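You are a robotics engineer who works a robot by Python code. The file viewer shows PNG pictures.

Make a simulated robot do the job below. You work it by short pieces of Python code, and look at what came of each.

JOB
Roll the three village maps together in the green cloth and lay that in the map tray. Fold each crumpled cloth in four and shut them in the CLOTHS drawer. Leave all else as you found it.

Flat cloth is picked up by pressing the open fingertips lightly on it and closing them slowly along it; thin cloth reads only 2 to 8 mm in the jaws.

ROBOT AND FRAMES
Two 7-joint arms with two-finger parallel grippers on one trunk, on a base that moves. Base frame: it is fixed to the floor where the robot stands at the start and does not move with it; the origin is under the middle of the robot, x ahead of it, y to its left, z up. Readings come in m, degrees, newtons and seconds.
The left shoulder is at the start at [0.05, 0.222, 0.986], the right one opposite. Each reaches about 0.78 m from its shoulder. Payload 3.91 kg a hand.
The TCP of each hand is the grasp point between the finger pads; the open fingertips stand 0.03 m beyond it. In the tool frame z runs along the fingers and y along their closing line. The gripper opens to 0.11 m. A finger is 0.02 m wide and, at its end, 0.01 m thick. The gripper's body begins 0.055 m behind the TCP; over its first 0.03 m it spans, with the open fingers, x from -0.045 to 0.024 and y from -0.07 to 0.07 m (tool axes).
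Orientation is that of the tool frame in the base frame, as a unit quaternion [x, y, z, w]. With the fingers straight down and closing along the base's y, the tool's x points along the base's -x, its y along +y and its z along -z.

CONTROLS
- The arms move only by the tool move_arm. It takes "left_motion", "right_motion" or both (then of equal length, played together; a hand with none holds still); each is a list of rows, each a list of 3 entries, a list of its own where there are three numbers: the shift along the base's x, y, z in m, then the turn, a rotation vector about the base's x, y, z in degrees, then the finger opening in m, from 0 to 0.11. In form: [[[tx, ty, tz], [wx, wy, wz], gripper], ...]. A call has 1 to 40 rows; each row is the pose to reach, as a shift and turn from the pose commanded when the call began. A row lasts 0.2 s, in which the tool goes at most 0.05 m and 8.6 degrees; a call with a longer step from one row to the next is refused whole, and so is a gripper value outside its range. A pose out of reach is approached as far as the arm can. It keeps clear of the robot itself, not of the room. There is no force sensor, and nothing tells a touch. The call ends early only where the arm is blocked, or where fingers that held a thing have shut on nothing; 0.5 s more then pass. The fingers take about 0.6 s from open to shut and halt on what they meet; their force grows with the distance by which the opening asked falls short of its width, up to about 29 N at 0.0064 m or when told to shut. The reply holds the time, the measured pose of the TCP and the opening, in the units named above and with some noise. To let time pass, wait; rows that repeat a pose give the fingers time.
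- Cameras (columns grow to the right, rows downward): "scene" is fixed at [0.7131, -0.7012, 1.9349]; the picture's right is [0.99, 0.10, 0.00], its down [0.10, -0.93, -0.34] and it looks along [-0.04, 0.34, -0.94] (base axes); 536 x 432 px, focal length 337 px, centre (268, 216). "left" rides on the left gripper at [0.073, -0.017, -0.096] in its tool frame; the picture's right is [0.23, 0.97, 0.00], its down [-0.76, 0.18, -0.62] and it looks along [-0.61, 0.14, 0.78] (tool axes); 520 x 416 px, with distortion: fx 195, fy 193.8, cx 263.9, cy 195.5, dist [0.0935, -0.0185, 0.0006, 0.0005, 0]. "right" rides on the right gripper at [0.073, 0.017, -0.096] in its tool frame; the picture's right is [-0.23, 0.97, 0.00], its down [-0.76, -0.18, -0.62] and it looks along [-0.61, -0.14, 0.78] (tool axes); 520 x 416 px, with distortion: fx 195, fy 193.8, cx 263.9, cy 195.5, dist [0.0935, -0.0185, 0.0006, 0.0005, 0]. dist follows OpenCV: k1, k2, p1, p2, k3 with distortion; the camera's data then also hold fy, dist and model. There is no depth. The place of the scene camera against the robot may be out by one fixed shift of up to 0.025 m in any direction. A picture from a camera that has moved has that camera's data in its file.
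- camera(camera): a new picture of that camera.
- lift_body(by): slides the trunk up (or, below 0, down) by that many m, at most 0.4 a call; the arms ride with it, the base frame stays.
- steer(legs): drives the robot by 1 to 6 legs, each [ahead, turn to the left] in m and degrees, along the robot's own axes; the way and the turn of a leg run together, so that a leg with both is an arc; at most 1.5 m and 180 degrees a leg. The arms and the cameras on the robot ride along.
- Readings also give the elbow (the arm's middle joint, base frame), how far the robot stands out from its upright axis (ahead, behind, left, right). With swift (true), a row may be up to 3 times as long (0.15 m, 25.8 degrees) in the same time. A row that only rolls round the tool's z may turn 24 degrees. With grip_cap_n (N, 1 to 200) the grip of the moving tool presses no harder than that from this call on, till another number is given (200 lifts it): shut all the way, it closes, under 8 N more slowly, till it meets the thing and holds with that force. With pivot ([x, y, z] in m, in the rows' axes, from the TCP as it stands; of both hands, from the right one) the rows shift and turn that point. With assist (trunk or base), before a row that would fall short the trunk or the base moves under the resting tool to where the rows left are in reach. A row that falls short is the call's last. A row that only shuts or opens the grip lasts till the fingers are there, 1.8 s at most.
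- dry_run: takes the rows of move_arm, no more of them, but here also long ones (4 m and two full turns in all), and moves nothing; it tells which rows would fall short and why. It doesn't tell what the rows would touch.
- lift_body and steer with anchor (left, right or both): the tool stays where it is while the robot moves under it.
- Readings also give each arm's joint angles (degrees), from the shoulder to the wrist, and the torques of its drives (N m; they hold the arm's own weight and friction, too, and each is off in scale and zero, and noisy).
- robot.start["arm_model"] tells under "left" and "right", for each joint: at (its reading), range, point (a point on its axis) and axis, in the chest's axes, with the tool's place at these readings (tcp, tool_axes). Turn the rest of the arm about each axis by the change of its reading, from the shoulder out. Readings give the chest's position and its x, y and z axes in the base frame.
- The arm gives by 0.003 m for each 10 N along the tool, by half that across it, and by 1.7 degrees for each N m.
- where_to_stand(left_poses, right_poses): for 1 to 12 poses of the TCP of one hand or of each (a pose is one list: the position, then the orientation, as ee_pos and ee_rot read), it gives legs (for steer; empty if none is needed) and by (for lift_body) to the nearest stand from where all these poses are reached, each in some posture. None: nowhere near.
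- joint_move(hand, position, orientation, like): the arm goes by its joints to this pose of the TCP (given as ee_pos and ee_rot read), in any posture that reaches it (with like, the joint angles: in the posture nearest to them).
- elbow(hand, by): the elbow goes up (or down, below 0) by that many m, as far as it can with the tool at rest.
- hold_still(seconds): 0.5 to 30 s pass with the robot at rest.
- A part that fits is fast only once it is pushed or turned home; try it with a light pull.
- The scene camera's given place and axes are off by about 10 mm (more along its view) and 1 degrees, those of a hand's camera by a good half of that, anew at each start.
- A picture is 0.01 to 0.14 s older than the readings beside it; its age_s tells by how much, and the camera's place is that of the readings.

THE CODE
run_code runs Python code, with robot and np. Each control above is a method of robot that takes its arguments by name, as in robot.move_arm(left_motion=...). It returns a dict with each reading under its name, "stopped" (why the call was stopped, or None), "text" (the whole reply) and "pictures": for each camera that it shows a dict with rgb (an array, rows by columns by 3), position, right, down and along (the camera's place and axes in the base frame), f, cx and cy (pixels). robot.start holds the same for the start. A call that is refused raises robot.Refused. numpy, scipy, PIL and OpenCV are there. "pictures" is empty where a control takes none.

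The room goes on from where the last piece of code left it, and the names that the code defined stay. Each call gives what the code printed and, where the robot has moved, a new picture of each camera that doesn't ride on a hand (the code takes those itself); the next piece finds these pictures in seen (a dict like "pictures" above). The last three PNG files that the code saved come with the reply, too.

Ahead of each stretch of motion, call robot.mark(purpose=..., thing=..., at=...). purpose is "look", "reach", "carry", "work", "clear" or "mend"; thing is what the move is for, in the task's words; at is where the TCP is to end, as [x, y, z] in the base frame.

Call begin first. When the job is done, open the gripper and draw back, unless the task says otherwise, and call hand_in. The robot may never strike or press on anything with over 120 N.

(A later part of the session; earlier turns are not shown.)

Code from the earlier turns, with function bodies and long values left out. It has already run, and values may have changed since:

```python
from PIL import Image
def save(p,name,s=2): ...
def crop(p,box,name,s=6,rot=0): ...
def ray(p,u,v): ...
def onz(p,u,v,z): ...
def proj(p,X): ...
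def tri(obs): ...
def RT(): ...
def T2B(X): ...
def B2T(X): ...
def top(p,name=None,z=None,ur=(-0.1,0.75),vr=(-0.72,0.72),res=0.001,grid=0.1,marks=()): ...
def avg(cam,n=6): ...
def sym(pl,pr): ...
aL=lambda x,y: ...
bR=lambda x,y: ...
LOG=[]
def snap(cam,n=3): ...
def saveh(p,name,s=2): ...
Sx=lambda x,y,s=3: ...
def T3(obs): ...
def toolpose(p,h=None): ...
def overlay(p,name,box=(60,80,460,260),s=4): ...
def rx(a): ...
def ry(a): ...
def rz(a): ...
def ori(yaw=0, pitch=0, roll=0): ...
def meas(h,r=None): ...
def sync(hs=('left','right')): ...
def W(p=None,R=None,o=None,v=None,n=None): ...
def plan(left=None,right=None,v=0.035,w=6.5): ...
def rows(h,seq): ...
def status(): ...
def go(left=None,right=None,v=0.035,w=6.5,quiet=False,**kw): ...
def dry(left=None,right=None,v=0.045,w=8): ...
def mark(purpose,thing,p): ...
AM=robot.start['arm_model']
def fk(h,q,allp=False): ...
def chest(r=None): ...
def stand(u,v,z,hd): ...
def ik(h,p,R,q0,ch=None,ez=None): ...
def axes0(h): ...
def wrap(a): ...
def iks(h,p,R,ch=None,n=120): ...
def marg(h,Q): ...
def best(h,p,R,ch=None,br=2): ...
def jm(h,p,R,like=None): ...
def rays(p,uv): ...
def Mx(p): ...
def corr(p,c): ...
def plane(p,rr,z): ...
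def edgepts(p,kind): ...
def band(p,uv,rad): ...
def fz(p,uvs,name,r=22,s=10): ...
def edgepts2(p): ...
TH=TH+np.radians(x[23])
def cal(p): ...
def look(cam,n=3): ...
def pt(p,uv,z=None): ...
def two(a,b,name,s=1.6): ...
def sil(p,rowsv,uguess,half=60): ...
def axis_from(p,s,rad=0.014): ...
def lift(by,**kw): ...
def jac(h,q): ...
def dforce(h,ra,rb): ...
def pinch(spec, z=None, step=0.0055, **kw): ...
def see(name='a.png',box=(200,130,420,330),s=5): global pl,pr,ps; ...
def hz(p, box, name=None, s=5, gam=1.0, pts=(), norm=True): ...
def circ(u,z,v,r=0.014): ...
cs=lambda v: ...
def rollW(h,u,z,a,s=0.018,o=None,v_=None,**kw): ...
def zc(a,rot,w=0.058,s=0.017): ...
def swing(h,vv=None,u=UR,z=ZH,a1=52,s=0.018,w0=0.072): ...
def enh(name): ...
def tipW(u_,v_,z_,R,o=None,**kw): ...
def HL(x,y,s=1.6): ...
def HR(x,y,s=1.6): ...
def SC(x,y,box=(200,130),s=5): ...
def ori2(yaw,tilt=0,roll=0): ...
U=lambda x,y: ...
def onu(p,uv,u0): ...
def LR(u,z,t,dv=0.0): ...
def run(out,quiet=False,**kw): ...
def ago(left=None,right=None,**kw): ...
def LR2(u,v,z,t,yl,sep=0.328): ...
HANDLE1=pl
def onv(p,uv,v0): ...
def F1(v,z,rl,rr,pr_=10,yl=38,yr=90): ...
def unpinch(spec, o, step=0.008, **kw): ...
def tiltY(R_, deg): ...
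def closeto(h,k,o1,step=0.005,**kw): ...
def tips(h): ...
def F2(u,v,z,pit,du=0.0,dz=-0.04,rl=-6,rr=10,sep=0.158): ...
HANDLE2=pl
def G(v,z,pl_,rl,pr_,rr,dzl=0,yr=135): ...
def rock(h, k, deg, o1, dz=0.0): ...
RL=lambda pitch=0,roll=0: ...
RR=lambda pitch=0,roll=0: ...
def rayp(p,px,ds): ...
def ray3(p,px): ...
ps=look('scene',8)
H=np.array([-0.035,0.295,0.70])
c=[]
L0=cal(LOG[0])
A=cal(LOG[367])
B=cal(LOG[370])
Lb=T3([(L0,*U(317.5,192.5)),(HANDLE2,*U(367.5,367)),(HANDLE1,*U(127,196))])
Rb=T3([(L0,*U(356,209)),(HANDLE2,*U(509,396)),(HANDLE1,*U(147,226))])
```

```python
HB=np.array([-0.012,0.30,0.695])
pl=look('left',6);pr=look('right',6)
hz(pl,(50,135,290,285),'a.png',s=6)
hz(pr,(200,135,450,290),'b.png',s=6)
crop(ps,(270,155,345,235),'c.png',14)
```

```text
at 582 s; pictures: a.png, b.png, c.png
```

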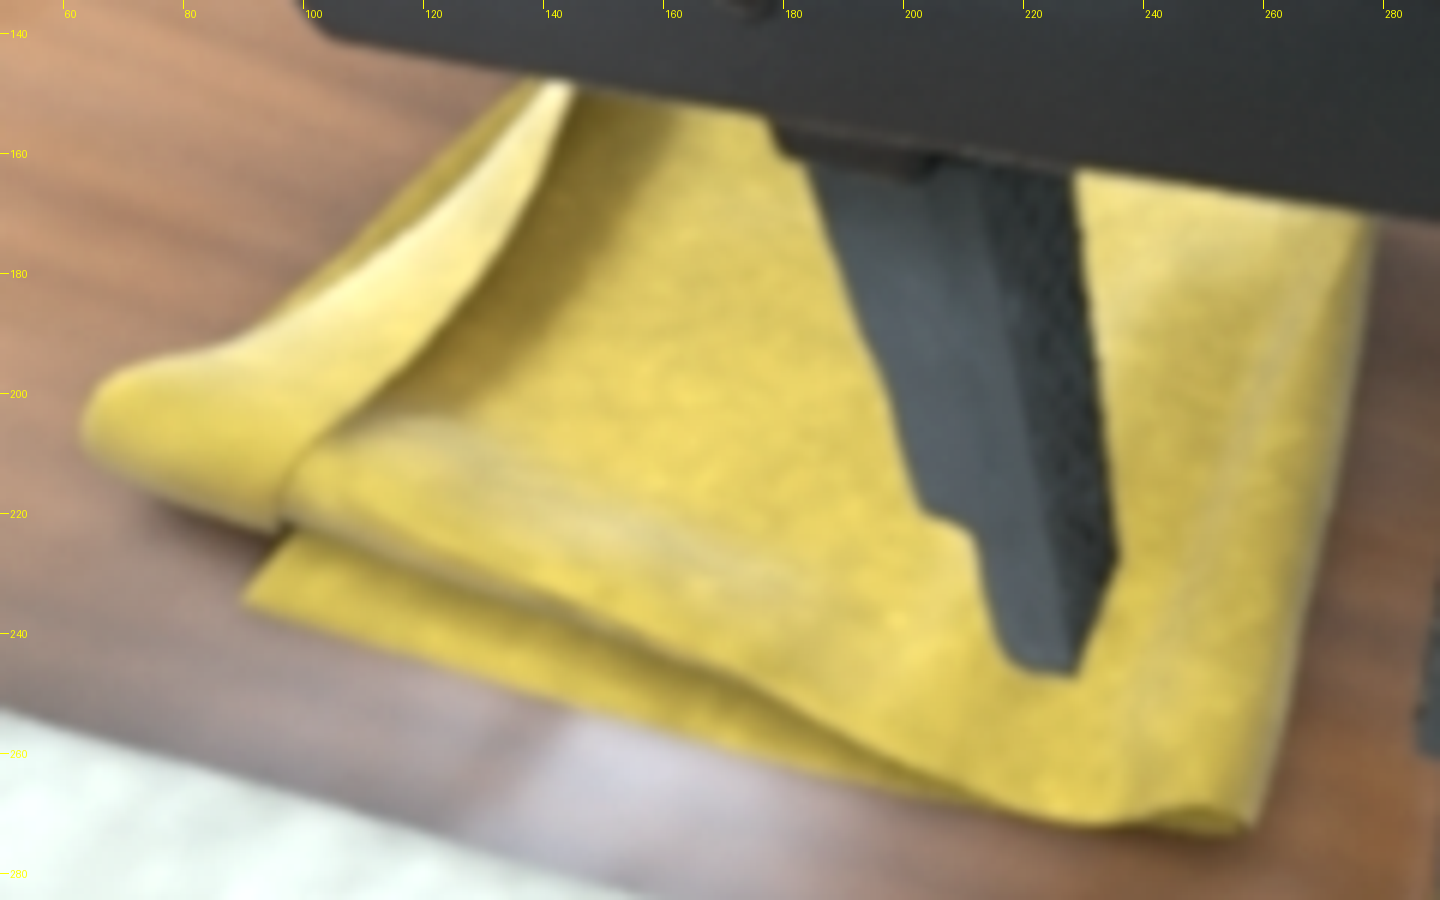

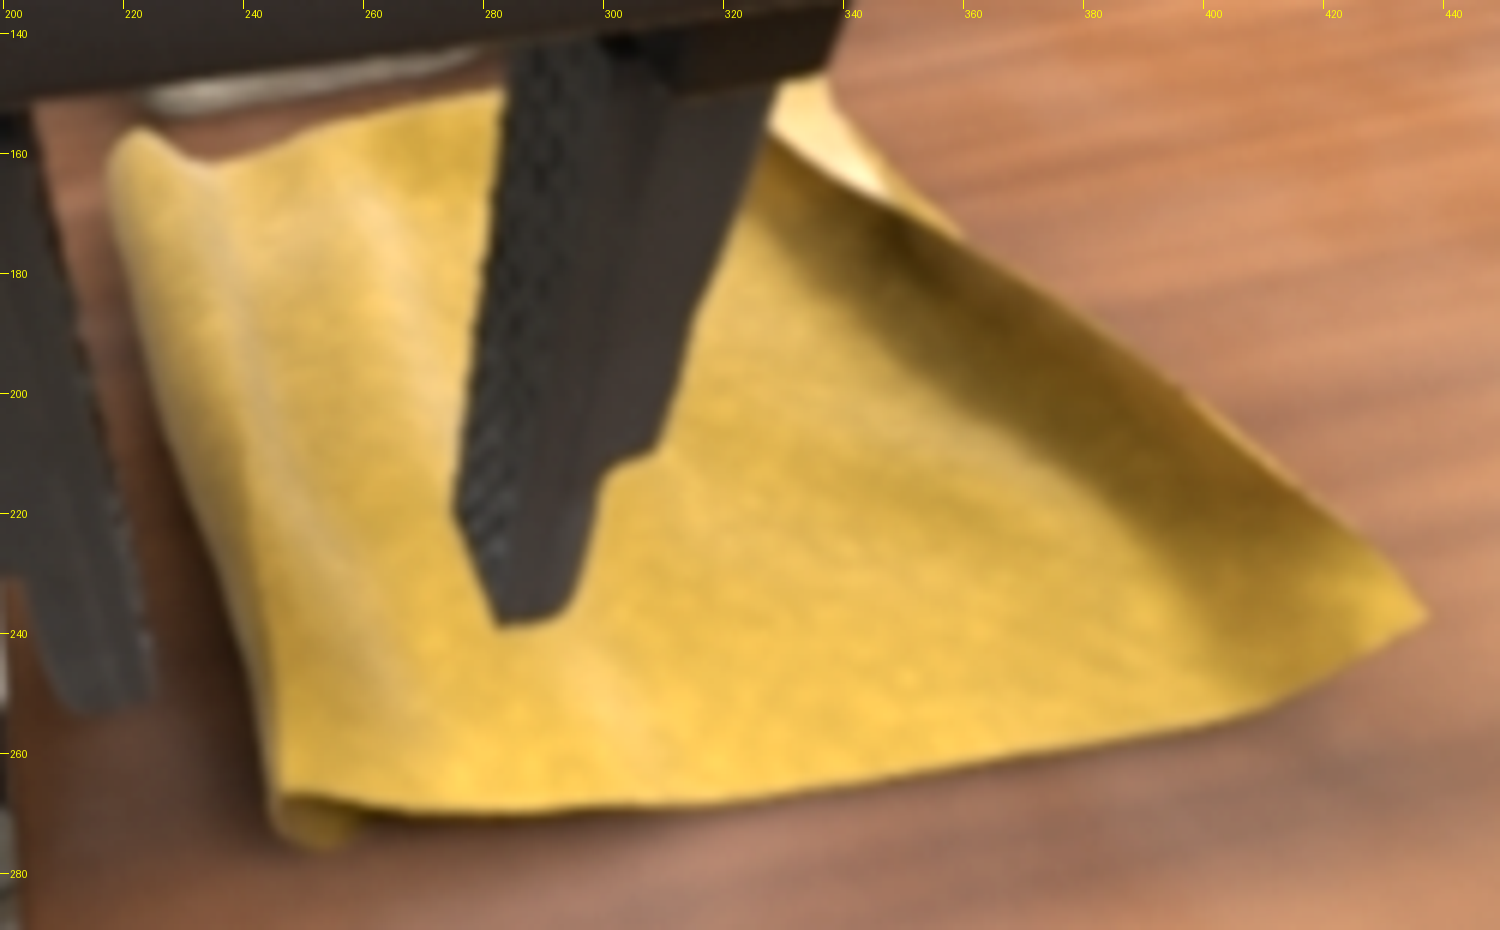

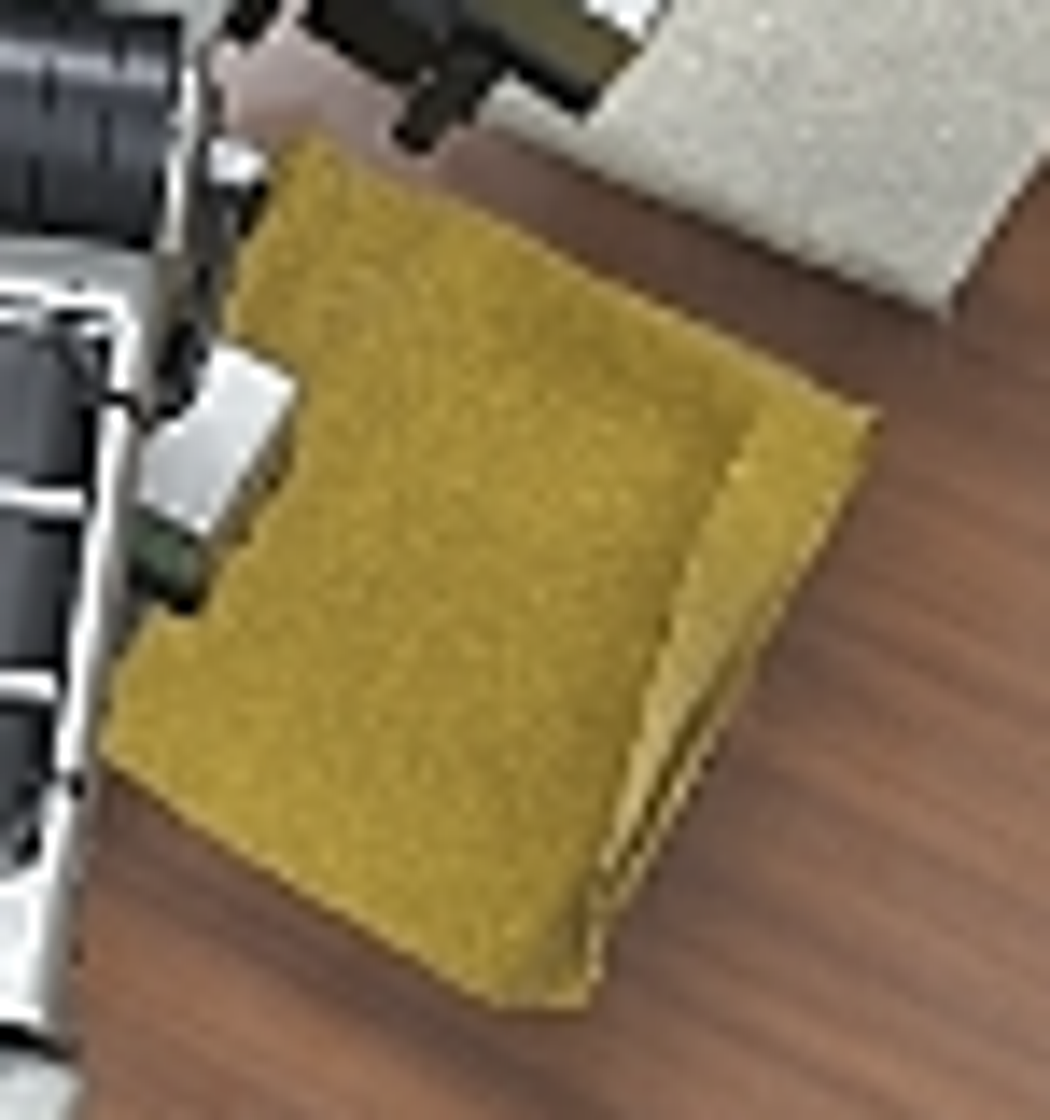

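```python
def curve3(p,uvs,q,cur):
    cur=np.array(cur,float); t=np.linspace(0,len(cur)-1,200); C=np.c_[np.interp(t,range(len(cur)),cur[:,0]),np.interp(t,range(len(cur)),cur[:,1])]
    for uv in uvs:
        b=min(((T3([(p,*uv),(q,*c)])) for c in C),key=lambda x:sum(x[1])); print(np.round(b[0],4),b[1])
S=lambda x,y:(270+x/14-0.5,155+y/14-0.5)
print('hem'); curve3(pl,[U(*a) for a in [(100,211),(110,202),(125,187),(135,172),(142,157),(145,149)]],ps,[S(*a) for a in [(765,395),(735,450),(700,510),(665,640),(635,760),(605,870),(590,1000)]])
print('fold'); curve3(pl,[U(*a) for a in [(63,206),(70,196),(90,191),(110,178),(125,163)]],ps,[S(*a) for a in [(880,410),(830,520),(770,610),(700,710),(620,860)]])
print('hem R'); curve3(pr,[U(*a) for a in [(330,159),(345,168),(370,182),(400,203),(437,237)]],ps,[S(*a) for a in [(765,395),(735,450),(700,510),(665,640),(635,760),(605,870),(590,1000)]])
for a in [(90,234),(97,221),(130,229),(170,245),(258,272)]: print(a,pt(pl,U(*a),0.80),pt(pl,U(*a),0.81))
```

```text
hem
[0.1835 0.0558 0.8172] [0.0021, 0.0021]
[0.1825 0.0475 0.8208] [0.0001, 0.0001]
[0.1827 0.0269 0.8207] [0.0, 0.0]
[0.1841 0.0081 0.824 ] [0.0001, 0.0001]
[ 0.1893 -0.0135  0.8253] [0.0, 0.0]
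[ 0.1918 -0.0242  0.8273] [0.0, 0.0]
fold
[0.21   0.0628 0.8174] [0.0, 0.0]
[0.2107 0.0536 0.8202] [0.0001, 0.0001]
[0.2118 0.0364 0.8092] [0.0, 0.0]
[0.2102 0.0132 0.8072] [0.0001, 0.0001]
[ 0.2087 -0.01    0.8108] [0.0, 0.0]
hem R
[0.1825 0.0174 0.8196] [0.0, 0.0]
[ 0.1882 -0.0089  0.8227] [0.0001, 0.0001]
[ 0.1967 -0.0438  0.827 ] [0.0002, 0.0002]
[ 0.2053 -0.0794  0.8271] [0.0, 0.0]
[ 0.2189 -0.1166  0.8166] [0.0009, 0.0009]
(90, 234) [0.189  0.0724 0.8   ] [0.1823 0.076  0.81  ]
(97, 221) [0.1929 0.059  0.8   ] [0.186  0.0633 0.81  ]
(130, 229) [0.1648 0.0568 0.8   ] [0.1594 0.0612 0.81  ]
(170, 245) [0.125 0.06  0.8  ] [0.1217 0.0642 0.81  ]
(258, 272) [0.0352 0.058  0.8   ] [0.0368 0.0623 0.81  ]
at 582 s; pictures: none, as the robot has not moved
```

```python
def nearpose(u_,v_,z_,tilt,o,**kw):
    R_=RL(tilt,0); return W(np.array([u_,v_,z_])-0.03*R_[:,2]+(o/2+0.003)*R_[:,1],R_,o,**kw)
print(RL(15,0))
w1=nearpose(0.135,0.036,0.84,12,0.014); w2=nearpose(0.145,0.033,0.8026,15,0.012,v=0.016)
mark('mend','yellow cloth: turned-up hem',w2['p'])
ago(left=[w1,w2])
tips('left')
pl=look('left');pr=look('right'); two(pl,pr,'a.png')
```

```text
[[-0.      0.9659  0.2588]
 [ 1.      0.      0.    ]
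 [-0.      0.2588 -0.9659]]
7 rows; every row is in reach
left [0.1451 0.0332 0.8354] err mm [-0.8  0.2  1.5] deg 0.3 open 0.0120 q [75.4, 34.6, -110.9, 129.7, 46.4, -79.8, 15.8] el [0.14 0.31 1.1 ]
right [ 0.0509 -0.1018  0.8896] err mm [-0.1  0.2 -0.4] deg 0.3 open 0.0401 q [73.4, 20.6, -98.0, 133.1, 70.8, -90.2, 21.9] el [ 0.15 -0.38  1.08]
t 584.4 stopped None chest [-0.1676 -0.0583  1.1672]
left tilt deg (+y finger lower) -14.96 tilt x 0.30 +y tip [0.1626 0.0331 0.8091] -y tip [0.1433 0.033  0.8038]
at 584 s; pictures: scene, a.png
```

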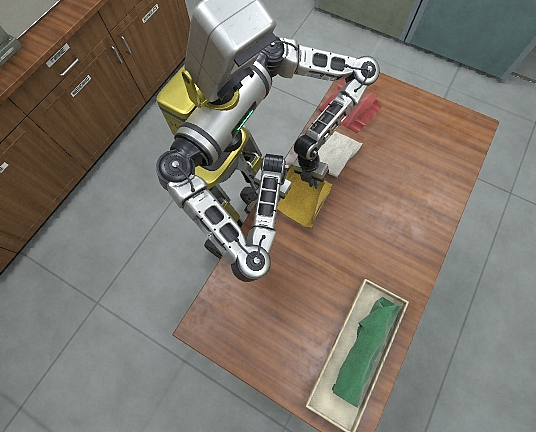

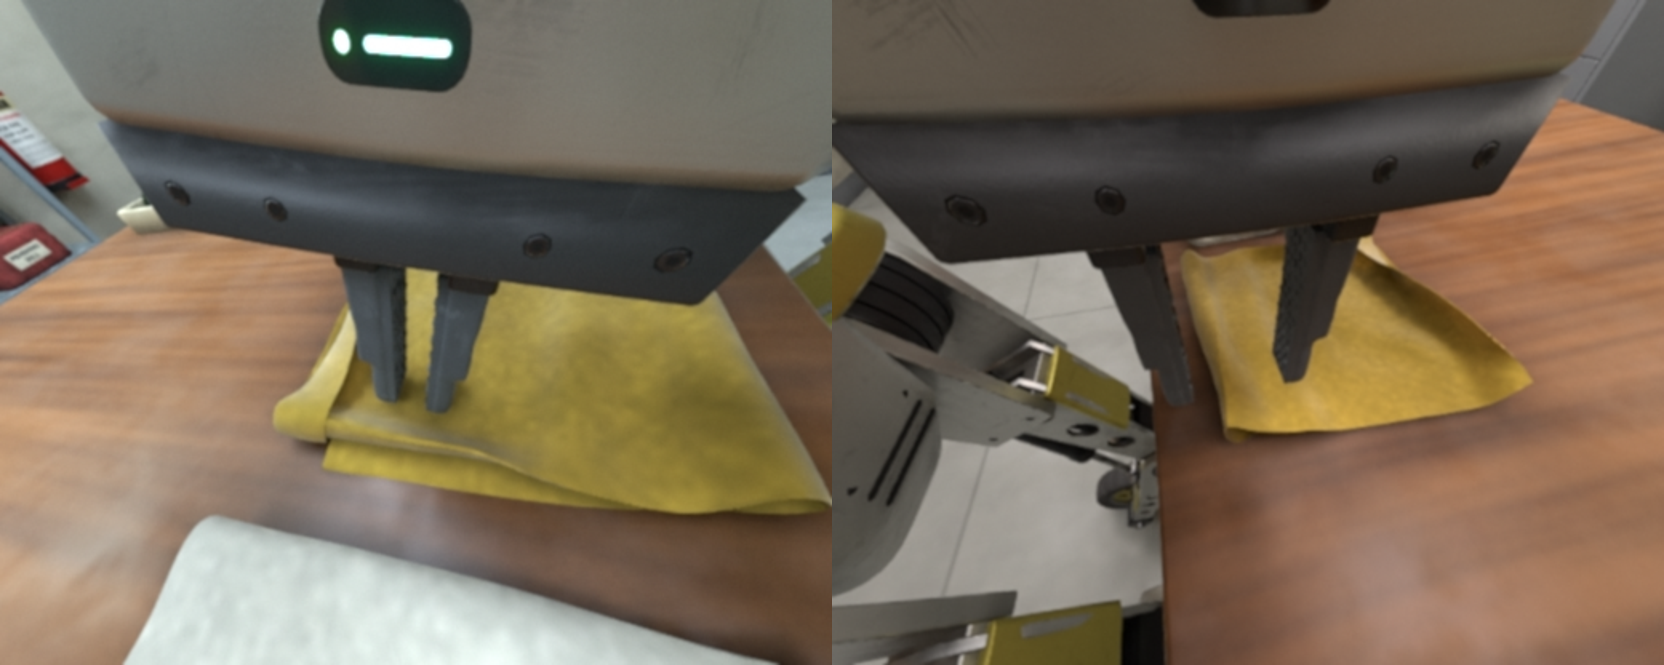

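```python
seq=[]
for o_,t_ in zip(np.linspace(0.012,0.068,8)[1:],np.linspace(15,13,8)[1:]):
    w=nearpose(0.145,0.033,0.8026,t_,o_); seq.append((w['p'],w['R'],o_))
mark('mend','yellow cloth: turned-up hem',seq[-1][0])
run({'left':seq}); tips('left')
pl=look('left');pr=look('right'); two(pl,pr,'a.png'); hz(pl,(100,140,360,330),'b.png',s=5)
```

```text
left [0.1725 0.0323 0.8413] err mm [-1.8 -0.7  1.1] deg 0.3 open 0.0679 q [77.6, 35.1, -108.4, 124.6, 53.4, -76.9, 8.9] el [0.14 0.31 1.11]
right [ 0.0509 -0.1019  0.8896] err mm [-0.2  0.1 -0.4] deg 0.3 open 0.0401 q [73.4, 20.6, -98.0, 133.1, 70.8, -90.2, 21.9] el [ 0.15 -0.38  1.08]
t 586.1 stopped None chest [-0.1675 -0.0585  1.1672]
left tilt deg (+y finger lower) -12.70 tilt x 0.25 +y tip [0.2162 0.0321 0.8205] -y tip [0.1422 0.0322 0.8036]
at 586 s; pictures: scene, a.png, b.png
```

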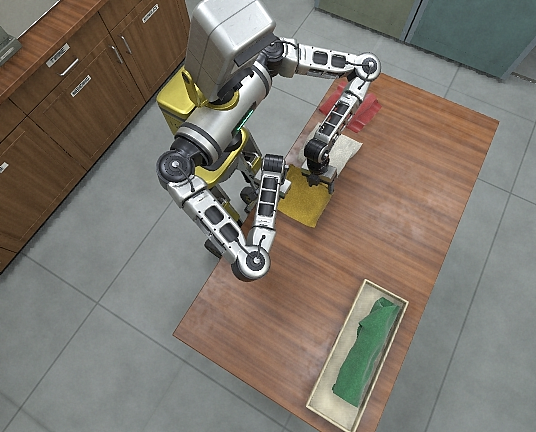

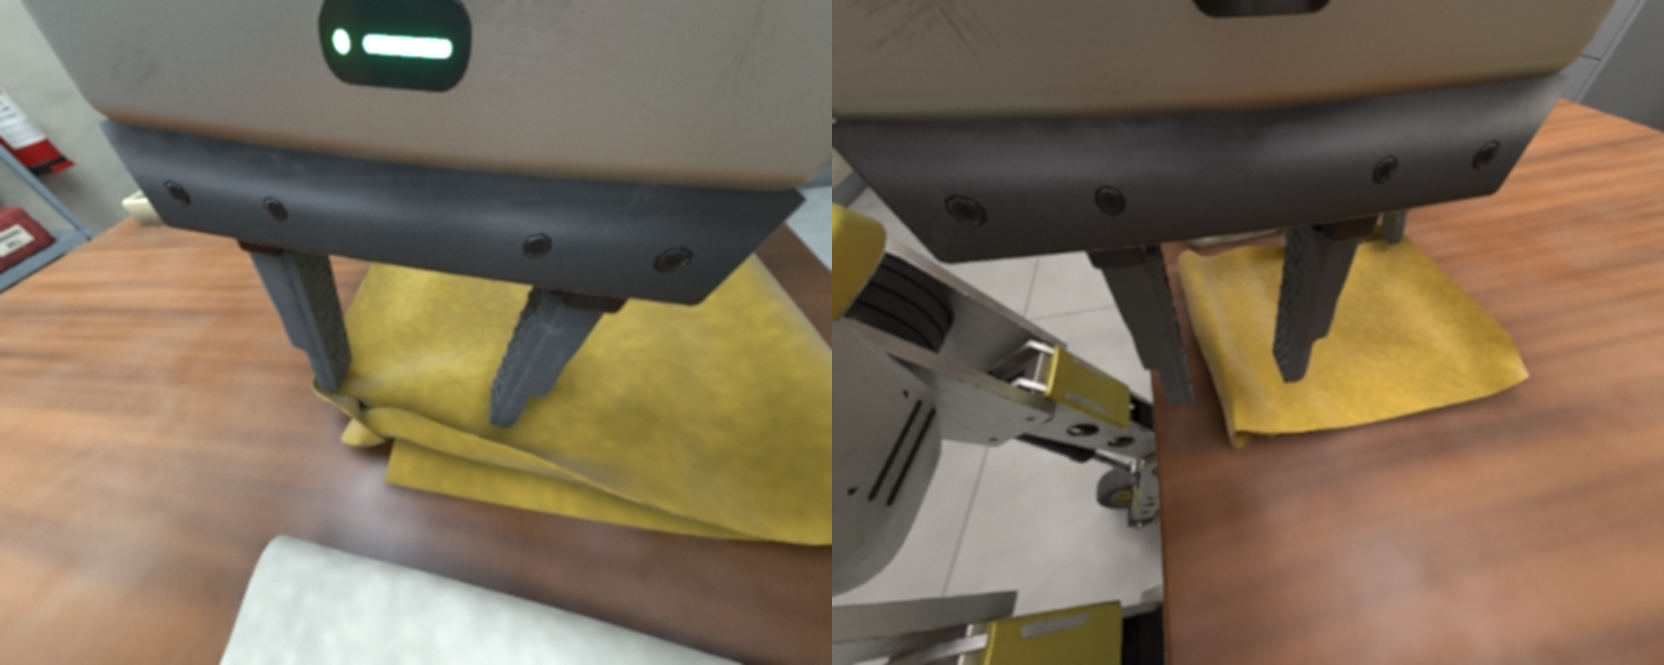

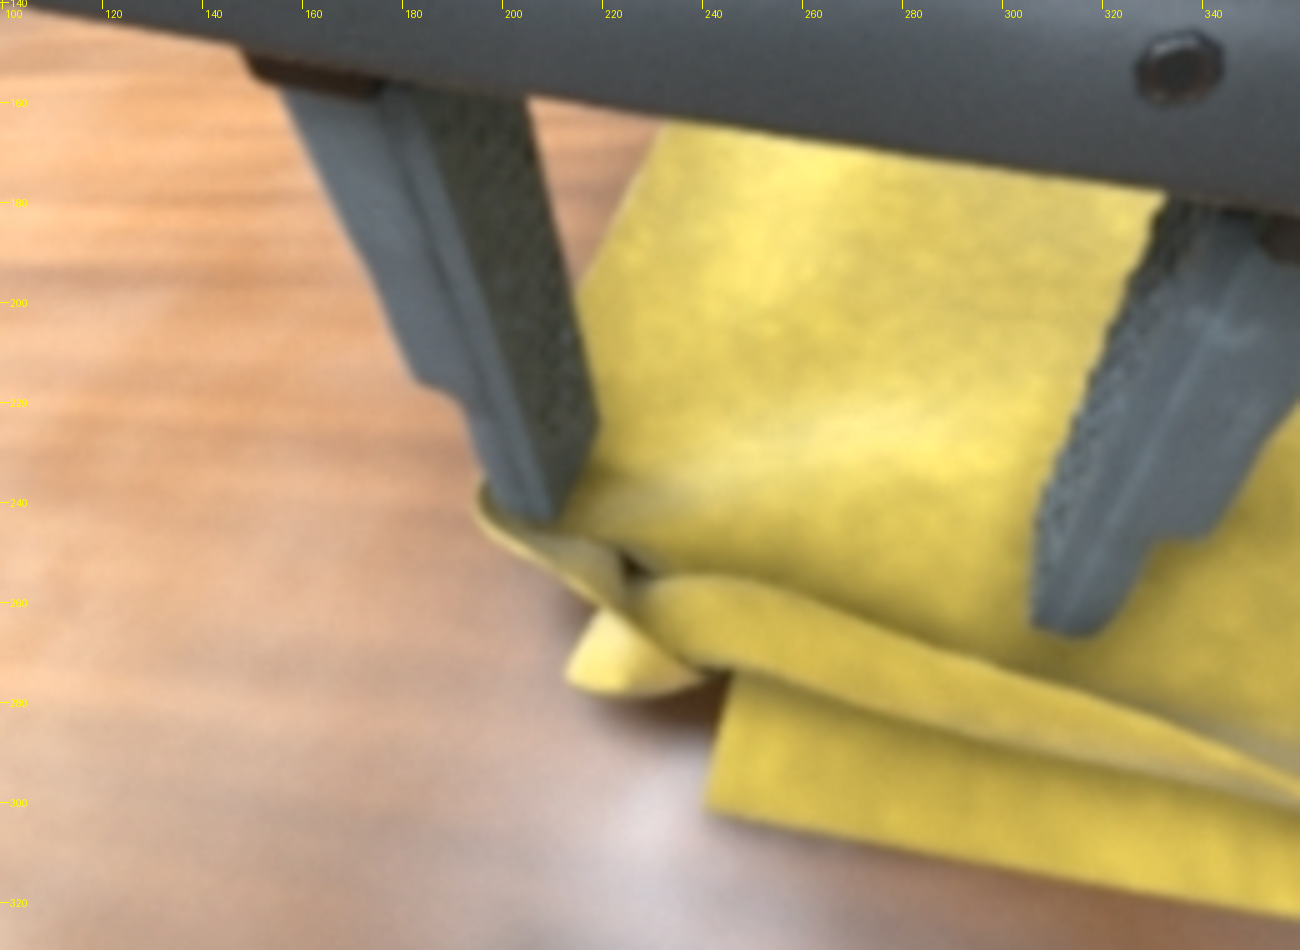

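```python
seq=[]
for o_,t_ in zip([0.072,0.076,0.082,0.089,0.096],[10,7,5,4,3.5]):
    w=nearpose(0.145,0.033,0.8026-0.0008*(13-t_)/10,t_,o_); seq.append((w['p'],w['R'],o_))
mark('mend','yellow cloth: turned-up hem',seq[-1][0])
run({'left':seq}); tips('left')
pl=look('left');pr=look('right'); two(pl,pr,'a.png'); hz(pl,(100,140,360,330),'b.png',s=5)
```

```text
left [0.1925 0.0329 0.8358] err mm [-1.5 -0.1  0.9] deg 0.4 open 0.0958 q [79.3, 34.2, -106.7, 114.9, 68.2, -73.1, -2.8] el [0.14 0.31 1.11]
right [ 0.051  -0.1018  0.8897] err mm [-0.   0.2 -0.3] deg 0.3 open 0.0401 q [73.5, 20.6, -97.9, 133.1, 71.0, -90.3, 22.0] el [ 0.15 -0.38  1.08]
t 587.4 stopped None chest [-0.1675 -0.0584  1.1664]
left tilt deg (+y finger lower) -3.37 tilt x 0.32 +y tip [0.2461 0.0327 0.8089] -y tip [0.1425 0.0328 0.8028]
at 587 s; pictures: scene, a.png, b.png
```

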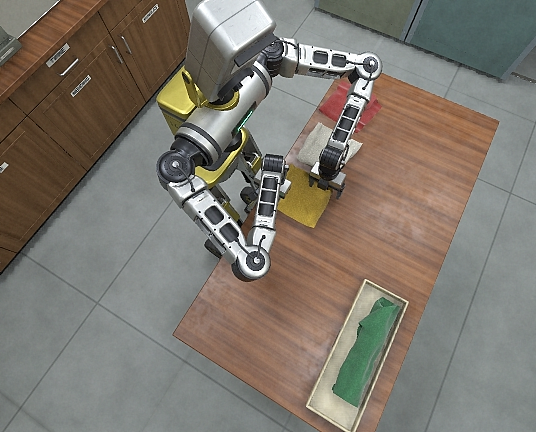

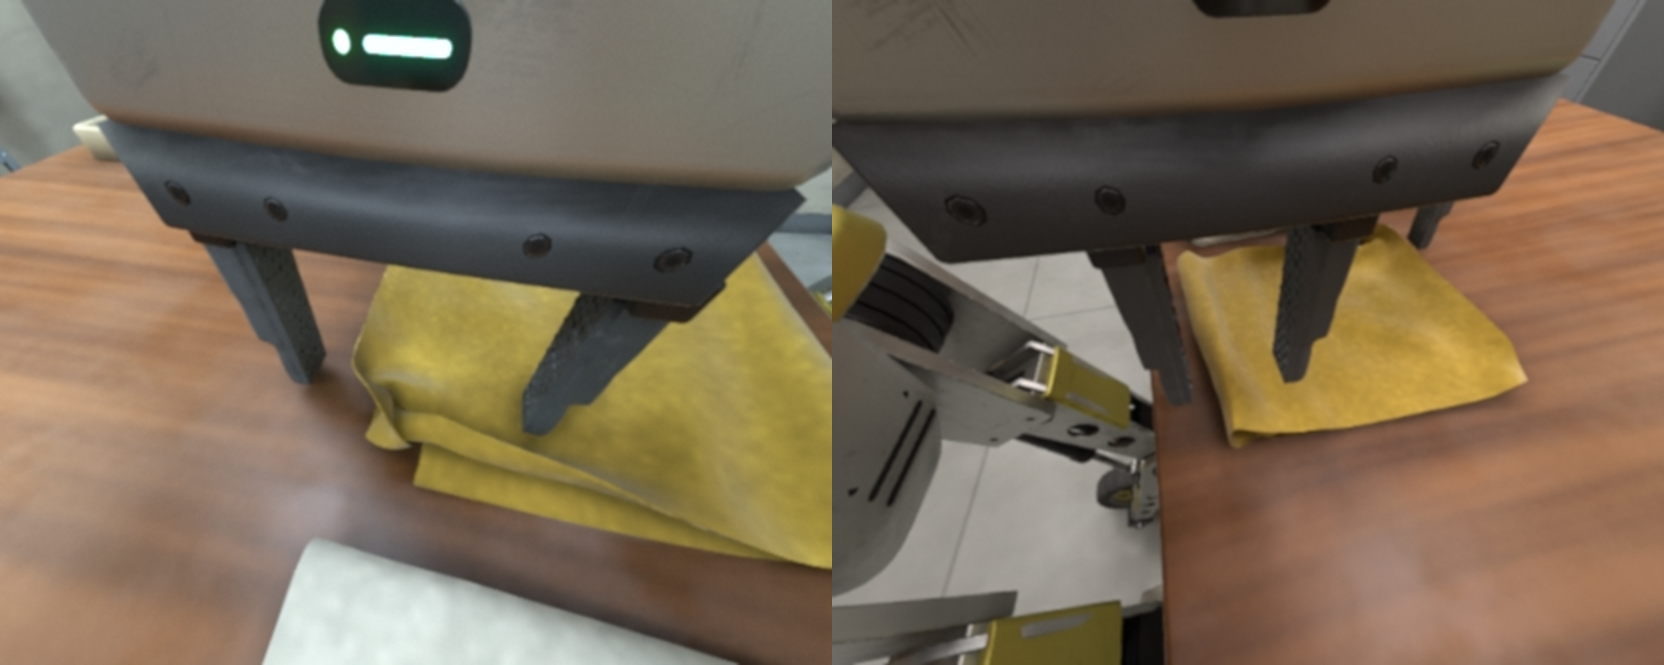

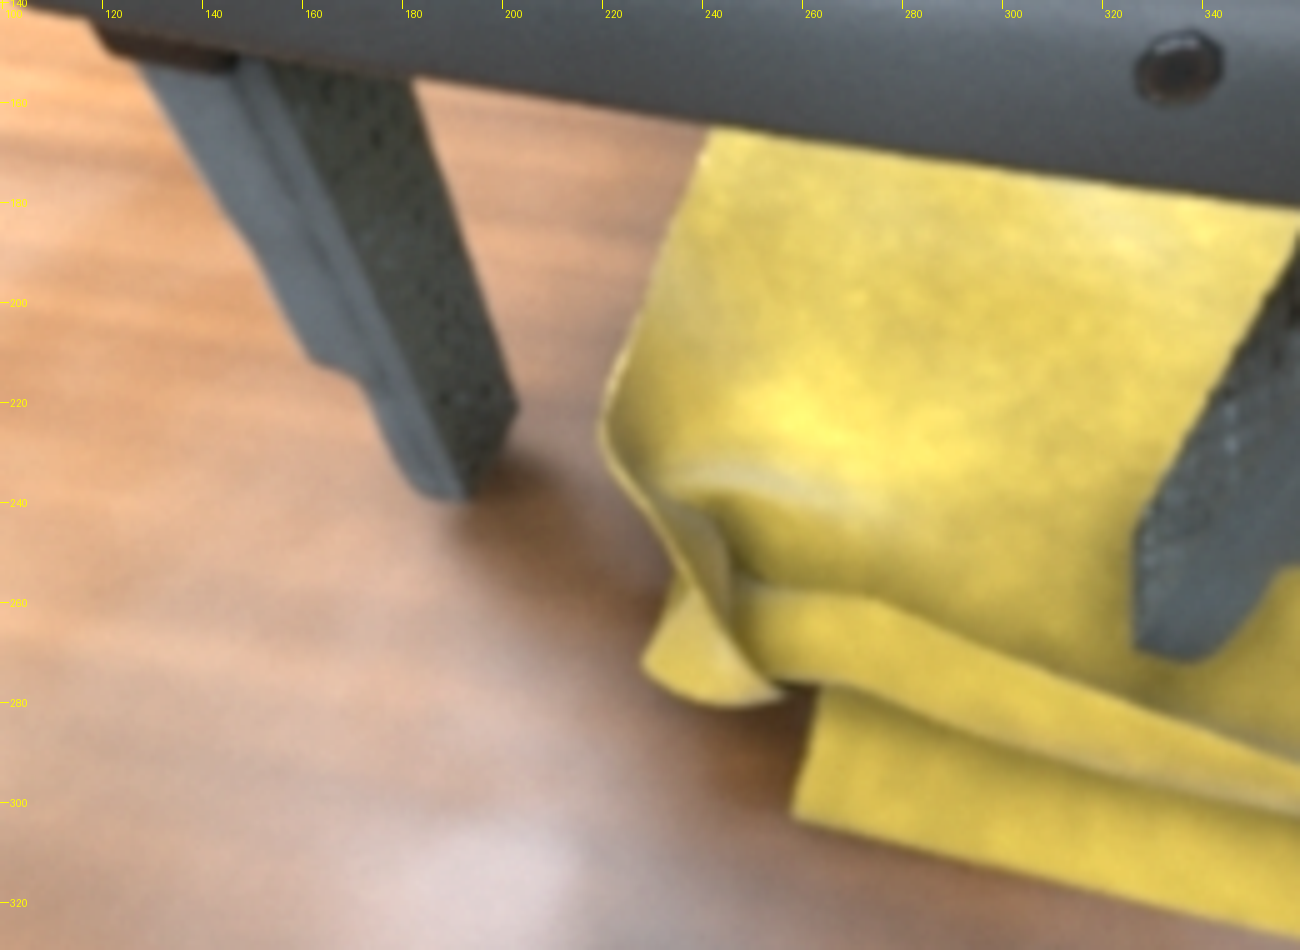

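```python
PL=cal(LOG[495]);PR=cal(LOG[496]); print(PL['cam'],PR['cam'],B2T(PL['position']),B2T(PR['position']))
hz(PL,(270,130,520,416),'a.png',s=4,gam=0.8); hz(PR,(0,100,240,416),'b.png',s=4,gam=0.7)
ps=look('scene',5); crop(ps,(150,60,300,280),'c.png',5)
```

```text
left right [0.0652 0.1391 0.9851] [ 0.0355 -0.1802  0.9795]
at 587 s; pictures: a.png, b.png, c.png
```

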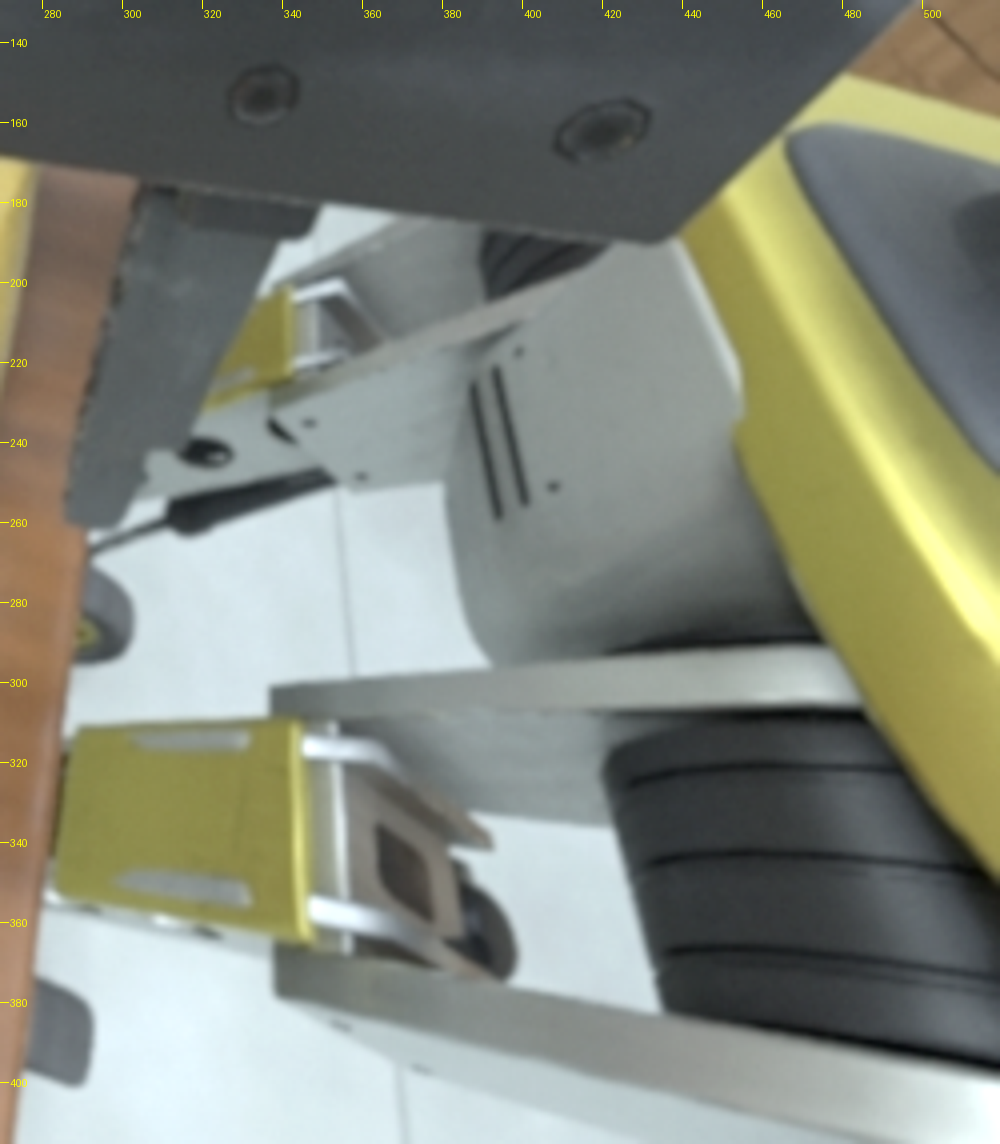

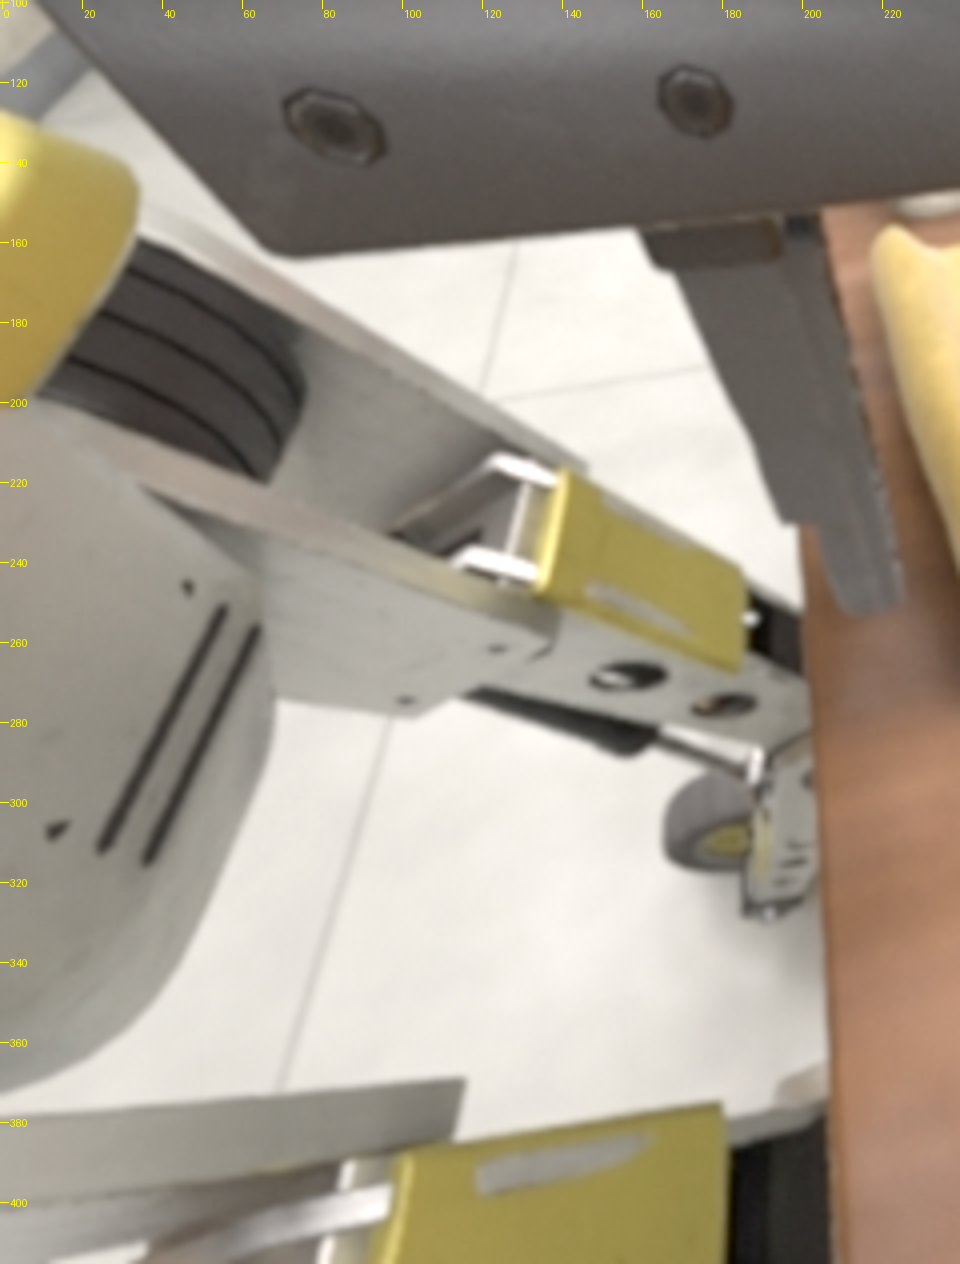

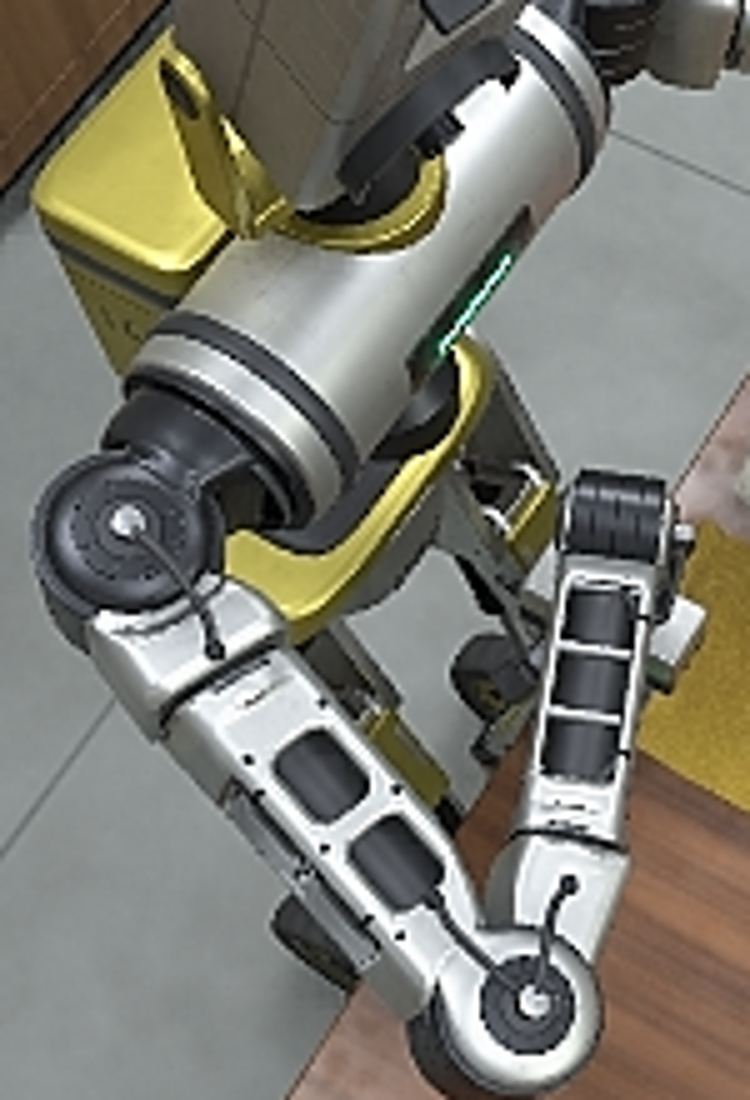

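```python
c0=np.array([-0.1675,-0.058,0]); 
def rel(X): return np.round(rz(-1.7).T@(X-c0),3)
for n,a,b in [('plate top inner',(344,309.5),(134.5,247.5)),('plate top outer',(348,365),(141,216.5)),('plate low inner',(288.5,311),(184,267)),('link end inner',(337,301.5),(138,254)),('link end outer',(338.5,377),(146,216)),('pelvis slot',(394,259),(36,315)),('pelvis slot2',(400.5,255),(25,312)),('bolt',(407.5,251),(14,307))]:
    X,e=T3([(PL,*U(*a)),(PR,*U(*b))]); print(n,rel(X),e)
for n,a,b in [('pelvis slot',(394,259),(66,256)),('pelvis slot',(388,225),(36,315)),('slot2',(400.5,255),(55,251)),('slot2',(393.5,221),(25,312)),('bolt',(407.5,251),(46,246)),('bolt',(399,217),(14,307))]:
    X,e=T3([(PL,*U(*a)),(PR,*U(*b))]); print(n,rel(X),e)
for uv in [(400,292),(440,292),(470,291),(485,291)]: print('link front',rel(onv(PL,U(*uv),-0.058+0.085)))
for uv in [(452,178),(475,215),(500,255),(519,285)]: print('yellow rim',[rel(pt(PL,U(*uv),z)) for z in (0.84,0.88,0.92)])
for uv in [(245,131),(230,176),(240,156)]: print('scene rim',[rel(pt(ps,uv,z)) for z in (0.84,0.88,0.92)])
```

```text
plate top inner [0.046 0.086 0.704] [0.0001, 0.0001]
plate top outer [0.045 0.152 0.704] [0.0013, 0.0013]
plate low inner [0.093 0.086 0.604] [0.001, 0.001]
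link end inner [0.052 0.075 0.698] [0.0014, 0.0014]
link end outer [0.047 0.165 0.688] [0.0003, 0.0003]
pelvis slot [-0.015 -0.008  0.744] [0.0002, 0.0002]
pelvis slot2 [-0.014 -0.008  0.758] [0.0003, 0.0003]
bolt [-0.012 -0.007  0.772] [0.0003, 0.0003]
pelvis slot [0.028 0.03  0.787] [0.0001, 0.0001]
pelvis slot [ 0.028 -0.028  0.789] [0.0003, 0.0003]
slot2 [0.028 0.03  0.799] [0.0008, 0.0008]
slot2 [ 0.028 -0.028  0.799] [0.0003, 0.0003]
bolt [0.029 0.029 0.809] [0.0008, 0.0008]
bolt [ 0.029 -0.028  0.81 ] [0.0005, 0.0005]
link front [0.046 0.086 0.804]
link front [0.028 0.086 0.829]
link front [0.018 0.086 0.845]
link front [0.013 0.085 0.852]
yellow rim [array([-0.044, -0.121,  0.84 ]), array([ 0.03 , -0.031,  0.88 ]), array([0.105, 0.058, 0.92 ])]
yellow rim [array([-0.049, -0.045,  0.84 ]), array([0.027, 0.024, 0.88 ]), array([0.103, 0.092, 0.92 ])]
yellow rim [array([-0.051,  0.016,  0.84 ]), array([0.025, 0.068, 0.88 ]), array([0.102, 0.12 , 0.92 ])]
yellow rim [array([-0.053,  0.051,  0.84 ]), array([0.024, 0.093, 0.88 ]), array([0.101, 0.135, 0.92 ])]
scene rim [array([-0.012,  0.148,  0.84 ]), array([0.006, 0.126, 0.88 ]), array([0.024, 0.105, 0.92 ])]
scene rim [array([ 0.047, -0.041,  0.84 ]), array([ 0.062, -0.056,  0.88 ]), array([ 0.078, -0.07 ,  0.92 ])]
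scene rim [array([0.032, 0.047, 0.84 ]), array([0.048, 0.029, 0.88 ]), array([0.065, 0.011, 0.92 ])]
at 587 s; pictures: none, as the robot has not moved
```

```python
print('start',B2T([0,0,0]),np.degrees(TH)); print(AM['left']['range'],AM['right']['range'])
def chk(h,p,ch,pitches=(0,),rolls=(0,8,16,24)):
    out=[]
    for ro in rolls:
        sg=1 if h=='right' else -1
        R_=(RL if h=='left' else RR)(pitches[0],sg*ro); b=best(h,np.array(p),R_,ch)
        out.append(None if b is None else b[0])
    return out
P={'white':((0.058,0.272),(0.058,0.112)),'red':((0.05,0.495),(0.035,0.345)),'yellow':((0.055,0.055),(0.055,-0.10))}
for st in [(-0.42,0.20,1.166,0),(-0.42,0.20,1.10,0),(-0.42,0.22,1.12,0)]:
    ch=stand(*st); print(st)
    for k,(a,b) in P.items():
        print(' ',k,'L',chk('left',(*a,0.83),ch),'R',chk('right',(*b,0.83),ch),'| up L',chk('left',(0.0,a[1],1.02),ch),'R',chk('right',(0.0,b[1],1.02),ch))
    for vc in (0.125,0.30,0.475):
        print('  slot',vc,'L',chk('left',(-0.2,vc+0.078,0.725),ch),'R',chk('right',(-0.2,vc-0.078,0.725),ch),'| hang L',chk('left',(-0.02,vc+0.078,0.9),ch),'R',chk('right',(-0.02,vc-0.078,0.9),ch))
```

```text
start [-0.6235 -0.1428  0.    ] -22.59111486354592
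[[-66.0, 170.0], [-23.0, 147.0], [-147.0, 147.0], [2.0, 144.0], [-164.0, 164.0], [-115.0, 115.0], [-172.0, 172.0]] [[-66.0, 170.0], [-23.0, 147.0], [-147.0, 147.0], [2.0, 144.0], [-164.0, 164.0], [-115.0, 115.0], [-172.0, 172.0]]
(-0.42, 0.2, 1.166, 0)
  white L [43, 47, 51, 55] R [43, 48, 52, 56] | up L [36, 41, 45, 49] R [37, 40, 44, 49]
  red L [44, 48, 50, 54] R [2, 9, 15, 20] | up L [29, 32, 35, 38] R [9, 14, 20, 25]
  yellow L [None, 5, 12, 17] R [44, 48, 50, 53] | up L [9, 14, 20, 25] R [29, 32, 35, 37]
  slot 0.125 L [37, 41, 48, 55] R [41, 49, 58, 68] | hang L [37, 43, 48, 53] R [40, 44, 48, 53]
  slot 0.3 L [44, 52, 61, 70] R [33, 39, 45, 50] | hang L [39, 43, 48, 53] R [33, 39, 44, 48]
  slot 0.475 L [65, 63, 62, 62] R [0, 6, 11, 16] | hang L [39, 42, 44, 47] R [None, 4, 10, 15]
(-0.42, 0.2, 1.1, 0)
  white L [40, 44, 48, 53] R [41, 45, 49, 52] | up L [35, 38, 41, 45] R [33, 38, 42, 45]
  red L [40, 44, 46, 48] R [5, 11, 17, 22] | up L [24, 27, 28, 31] R [8, 14, 19, 24]
  yellow L [1, 8, 14, 20] R [40, 44, 46, 47] | up L [8, 14, 19, 24] R [24, 27, 28, 31]
  slot 0.125 L [35, 39, 43, 50] R [37, 44, 53, 63] | hang L [37, 43, 47, 51] R [38, 42, 45, 50]
  slot 0.3 L [38, 47, 56, 65] R [31, 38, 43, 49] | hang L [37, 40, 45, 48] R [33, 39, 44, 49]
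  slot 0.475 L [28, 27, 27, 27] R [1, 6, 11, 16] | hang L [32, 35, 37, 38] R [None, 4, 10, 15]
(-0.42, 0.22, 1.12, 0)
  white L [40, 45, 49, 54] R [41, 45, 49, 54] | up L [36, 40, 43, 47] R [34, 38, 42, 45]
  red L [41, 45, 48, 50] R [9, 15, 20, 25] | up L [28, 29, 33, 34] R [13, 18, 23, 28]
  yellow L [None, 2, 9, 15] R [41, 44, 46, 49] | up L [3, 10, 15, 21] R [25, 28, 28, 30]
  slot 0.125 L [32, 39, 44, 50] R [39, 48, 57, 67] | hang L [34, 40, 45, 50] R [38, 41, 46, 49]
  slot 0.3 L [39, 46, 56, 65] R [35, 39, 44, 51] | hang L [37, 41, 47, 50] R [37, 42, 48, 52]
  slot 0.475 L [58, 50, 29, 30] R [5, 10, 15, 20] | hang L [34, 37, 41, 43] R [3, 9, 14, 19]
at 587 s; pictures: none, as the robot has not moved
```

```python
for ub in (-0.50,-0.54,-0.58):
  for zc in (1.166,1.11):
    ch=stand(ub,0.20,zc,0); print(ub,zc)
    for u_,pi_ in [(-0.10,55),(-0.012,62),(-0.12,50),(-0.22,40),(-0.32,32)]:
        print('   ',u_,pi_,best('left',np.array([u_,0.30,0.695]),RL(pi_,0),ch))
```

```text
-0.5 1.166
    -0.1 55 (32, array([  47.,   26., -115.,   94.,  -19.,  -75.,   29.]), array([-0.25,  0.54,  0.97]))
    -0.012 62 (29, array([  53.,   19., -118.,   77.,  -19.,  -66.,   36.]), array([-0.23,  0.5 ,  0.98]))
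    -0.12 50 (42, array([  38.,   30., -103.,   98.,  -19.,  -73.,   18.]), array([-0.29,  0.55,  0.95]))
    -0.22 40 (36, array([ 25.,  34., -97., 111., -20., -79.,  10.]), array([-0.35,  0.57,  0.93]))
    -0.32 32 (26, array([  22.,   34., -109.,  118.,  -20.,  -89.,   17.]), array([-0.36,  0.57,  0.93]))
-0.5 1.11
    -0.1 55 (38, array([  41.,   33., -100.,  106.,  -20.,  -77.,   14.]), array([-0.28,  0.57,  0.91]))
    -0.012 62 (43, array([  50.,   27., -104.,   91.,  -20.,  -68.,   21.]), array([-0.24,  0.54,  0.93]))
    -0.12 50 (39, array([ 30.,  34., -87., 110., -19., -76.,   3.]), array([-0.32,  0.57,  0.89]))
    -0.22 40 (30, array([ 17.,  37., -85., 123., -20., -85.,  -2.]), array([-0.37,  0.59,  0.87]))
    -0.32 32 (18, array([  22.,   36., -106.,  130.,  -19.,  -97.,   11.]), array([-0.36,  0.58,  0.87]))
-0.54 1.166
    -0.1 55 (43, array([  43.,   26., -104.,   88.,  -20.,  -67.,   22.]), array([-0.31,  0.54,  0.96]))
    -0.012 62 (36, array([  51.,   18., -111.,   68.,  -20.,  -57.,   32.]), array([-0.27,  0.49,  0.98]))
    -0.12 50 (50, array([ 32.,  29., -89.,  93., -19., -65.,   7.]), array([-0.35,  0.55,  0.94]))
    -0.22 40 (43, array([ 15.,  33., -78., 108., -20., -72.,  -4.]), array([-0.42,  0.57,  0.92]))
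    -0.32 32 (34, array([ 12.,  36., -90., 117., -20., -81.,   3.]), array([-0.44,  0.58,  0.92]))
-0.54 1.11
    -0.1 55 (45, array([ 36.,  32., -89., 101., -19., -70.,   6.]), array([-0.33,  0.56,  0.9 ]))
    -0.012 62 (48, array([ 48.,  25., -96.,  83., -19., -60.,  16.]), array([-0.29,  0.53,  0.92]))
    -0.12 50 (45, array([ 26.,  32., -76., 105., -17., -70.,  -6.]), array([-0.37,  0.56,  0.88]))
    -0.22 40 (34, array([ 19.,  36., -79., 119., -15., -81.,  -7.]), array([-0.4 ,  0.58,  0.87]))
    -0.32 32 (24, array([ 18.,  38., -92., 129., -16., -91.,   2.]), array([-0.42,  0.59,  0.87]))
-0.58 1.166
    -0.1 55 (48, array([ 40.,  25., -94.,  81., -20., -59.,  14.]), array([-0.35,  0.53,  0.95]))
    -0.012 62 (37, array([  50.,   14., -106.,   58.,  -20.,  -49.,   30.]), array([-0.31,  0.48,  0.97]))
    -0.12 50 (50, array([ 38.,  27., -91.,  86., -15., -61.,   8.]), array([-0.36,  0.54,  0.95]))
    -0.22 40 (49, array([  7.,  27., -61., 103., -19., -66., -19.]), array([-0.49,  0.54,  0.9 ]))
    -0.32 32 (41, array([ -0.,  32., -67., 114., -20., -74., -15.]), array([-0.52,  0.57,  0.9 ]))
-0.58 1.11
    -0.1 55 (52, array([ 33.,  29., -78.,  94., -18., -63.,  -3.]), array([-0.38,  0.55,  0.88]))
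    -0.012 62 (45, array([ 46.,  22., -89.,  73., -19., -53.,  11.]), array([-0.32,  0.51,  0.91]))
    -0.12 50 (50, array([ 28.,  29., -71.,  98., -14., -65., -11.]), array([-0.4 ,  0.55,  0.87]))
    -0.22 40 (38, array([ 21.,  34., -74., 115., -10., -77., -11.]), array([-0.43,  0.57,  0.87]))
    -0.32 32 (28, array([ 16.,  37., -82., 126., -11., -87.,  -6.]), array([-0.46,  0.59,  0.87]))
at 587 s; pictures: none, as the robot has not moved
```

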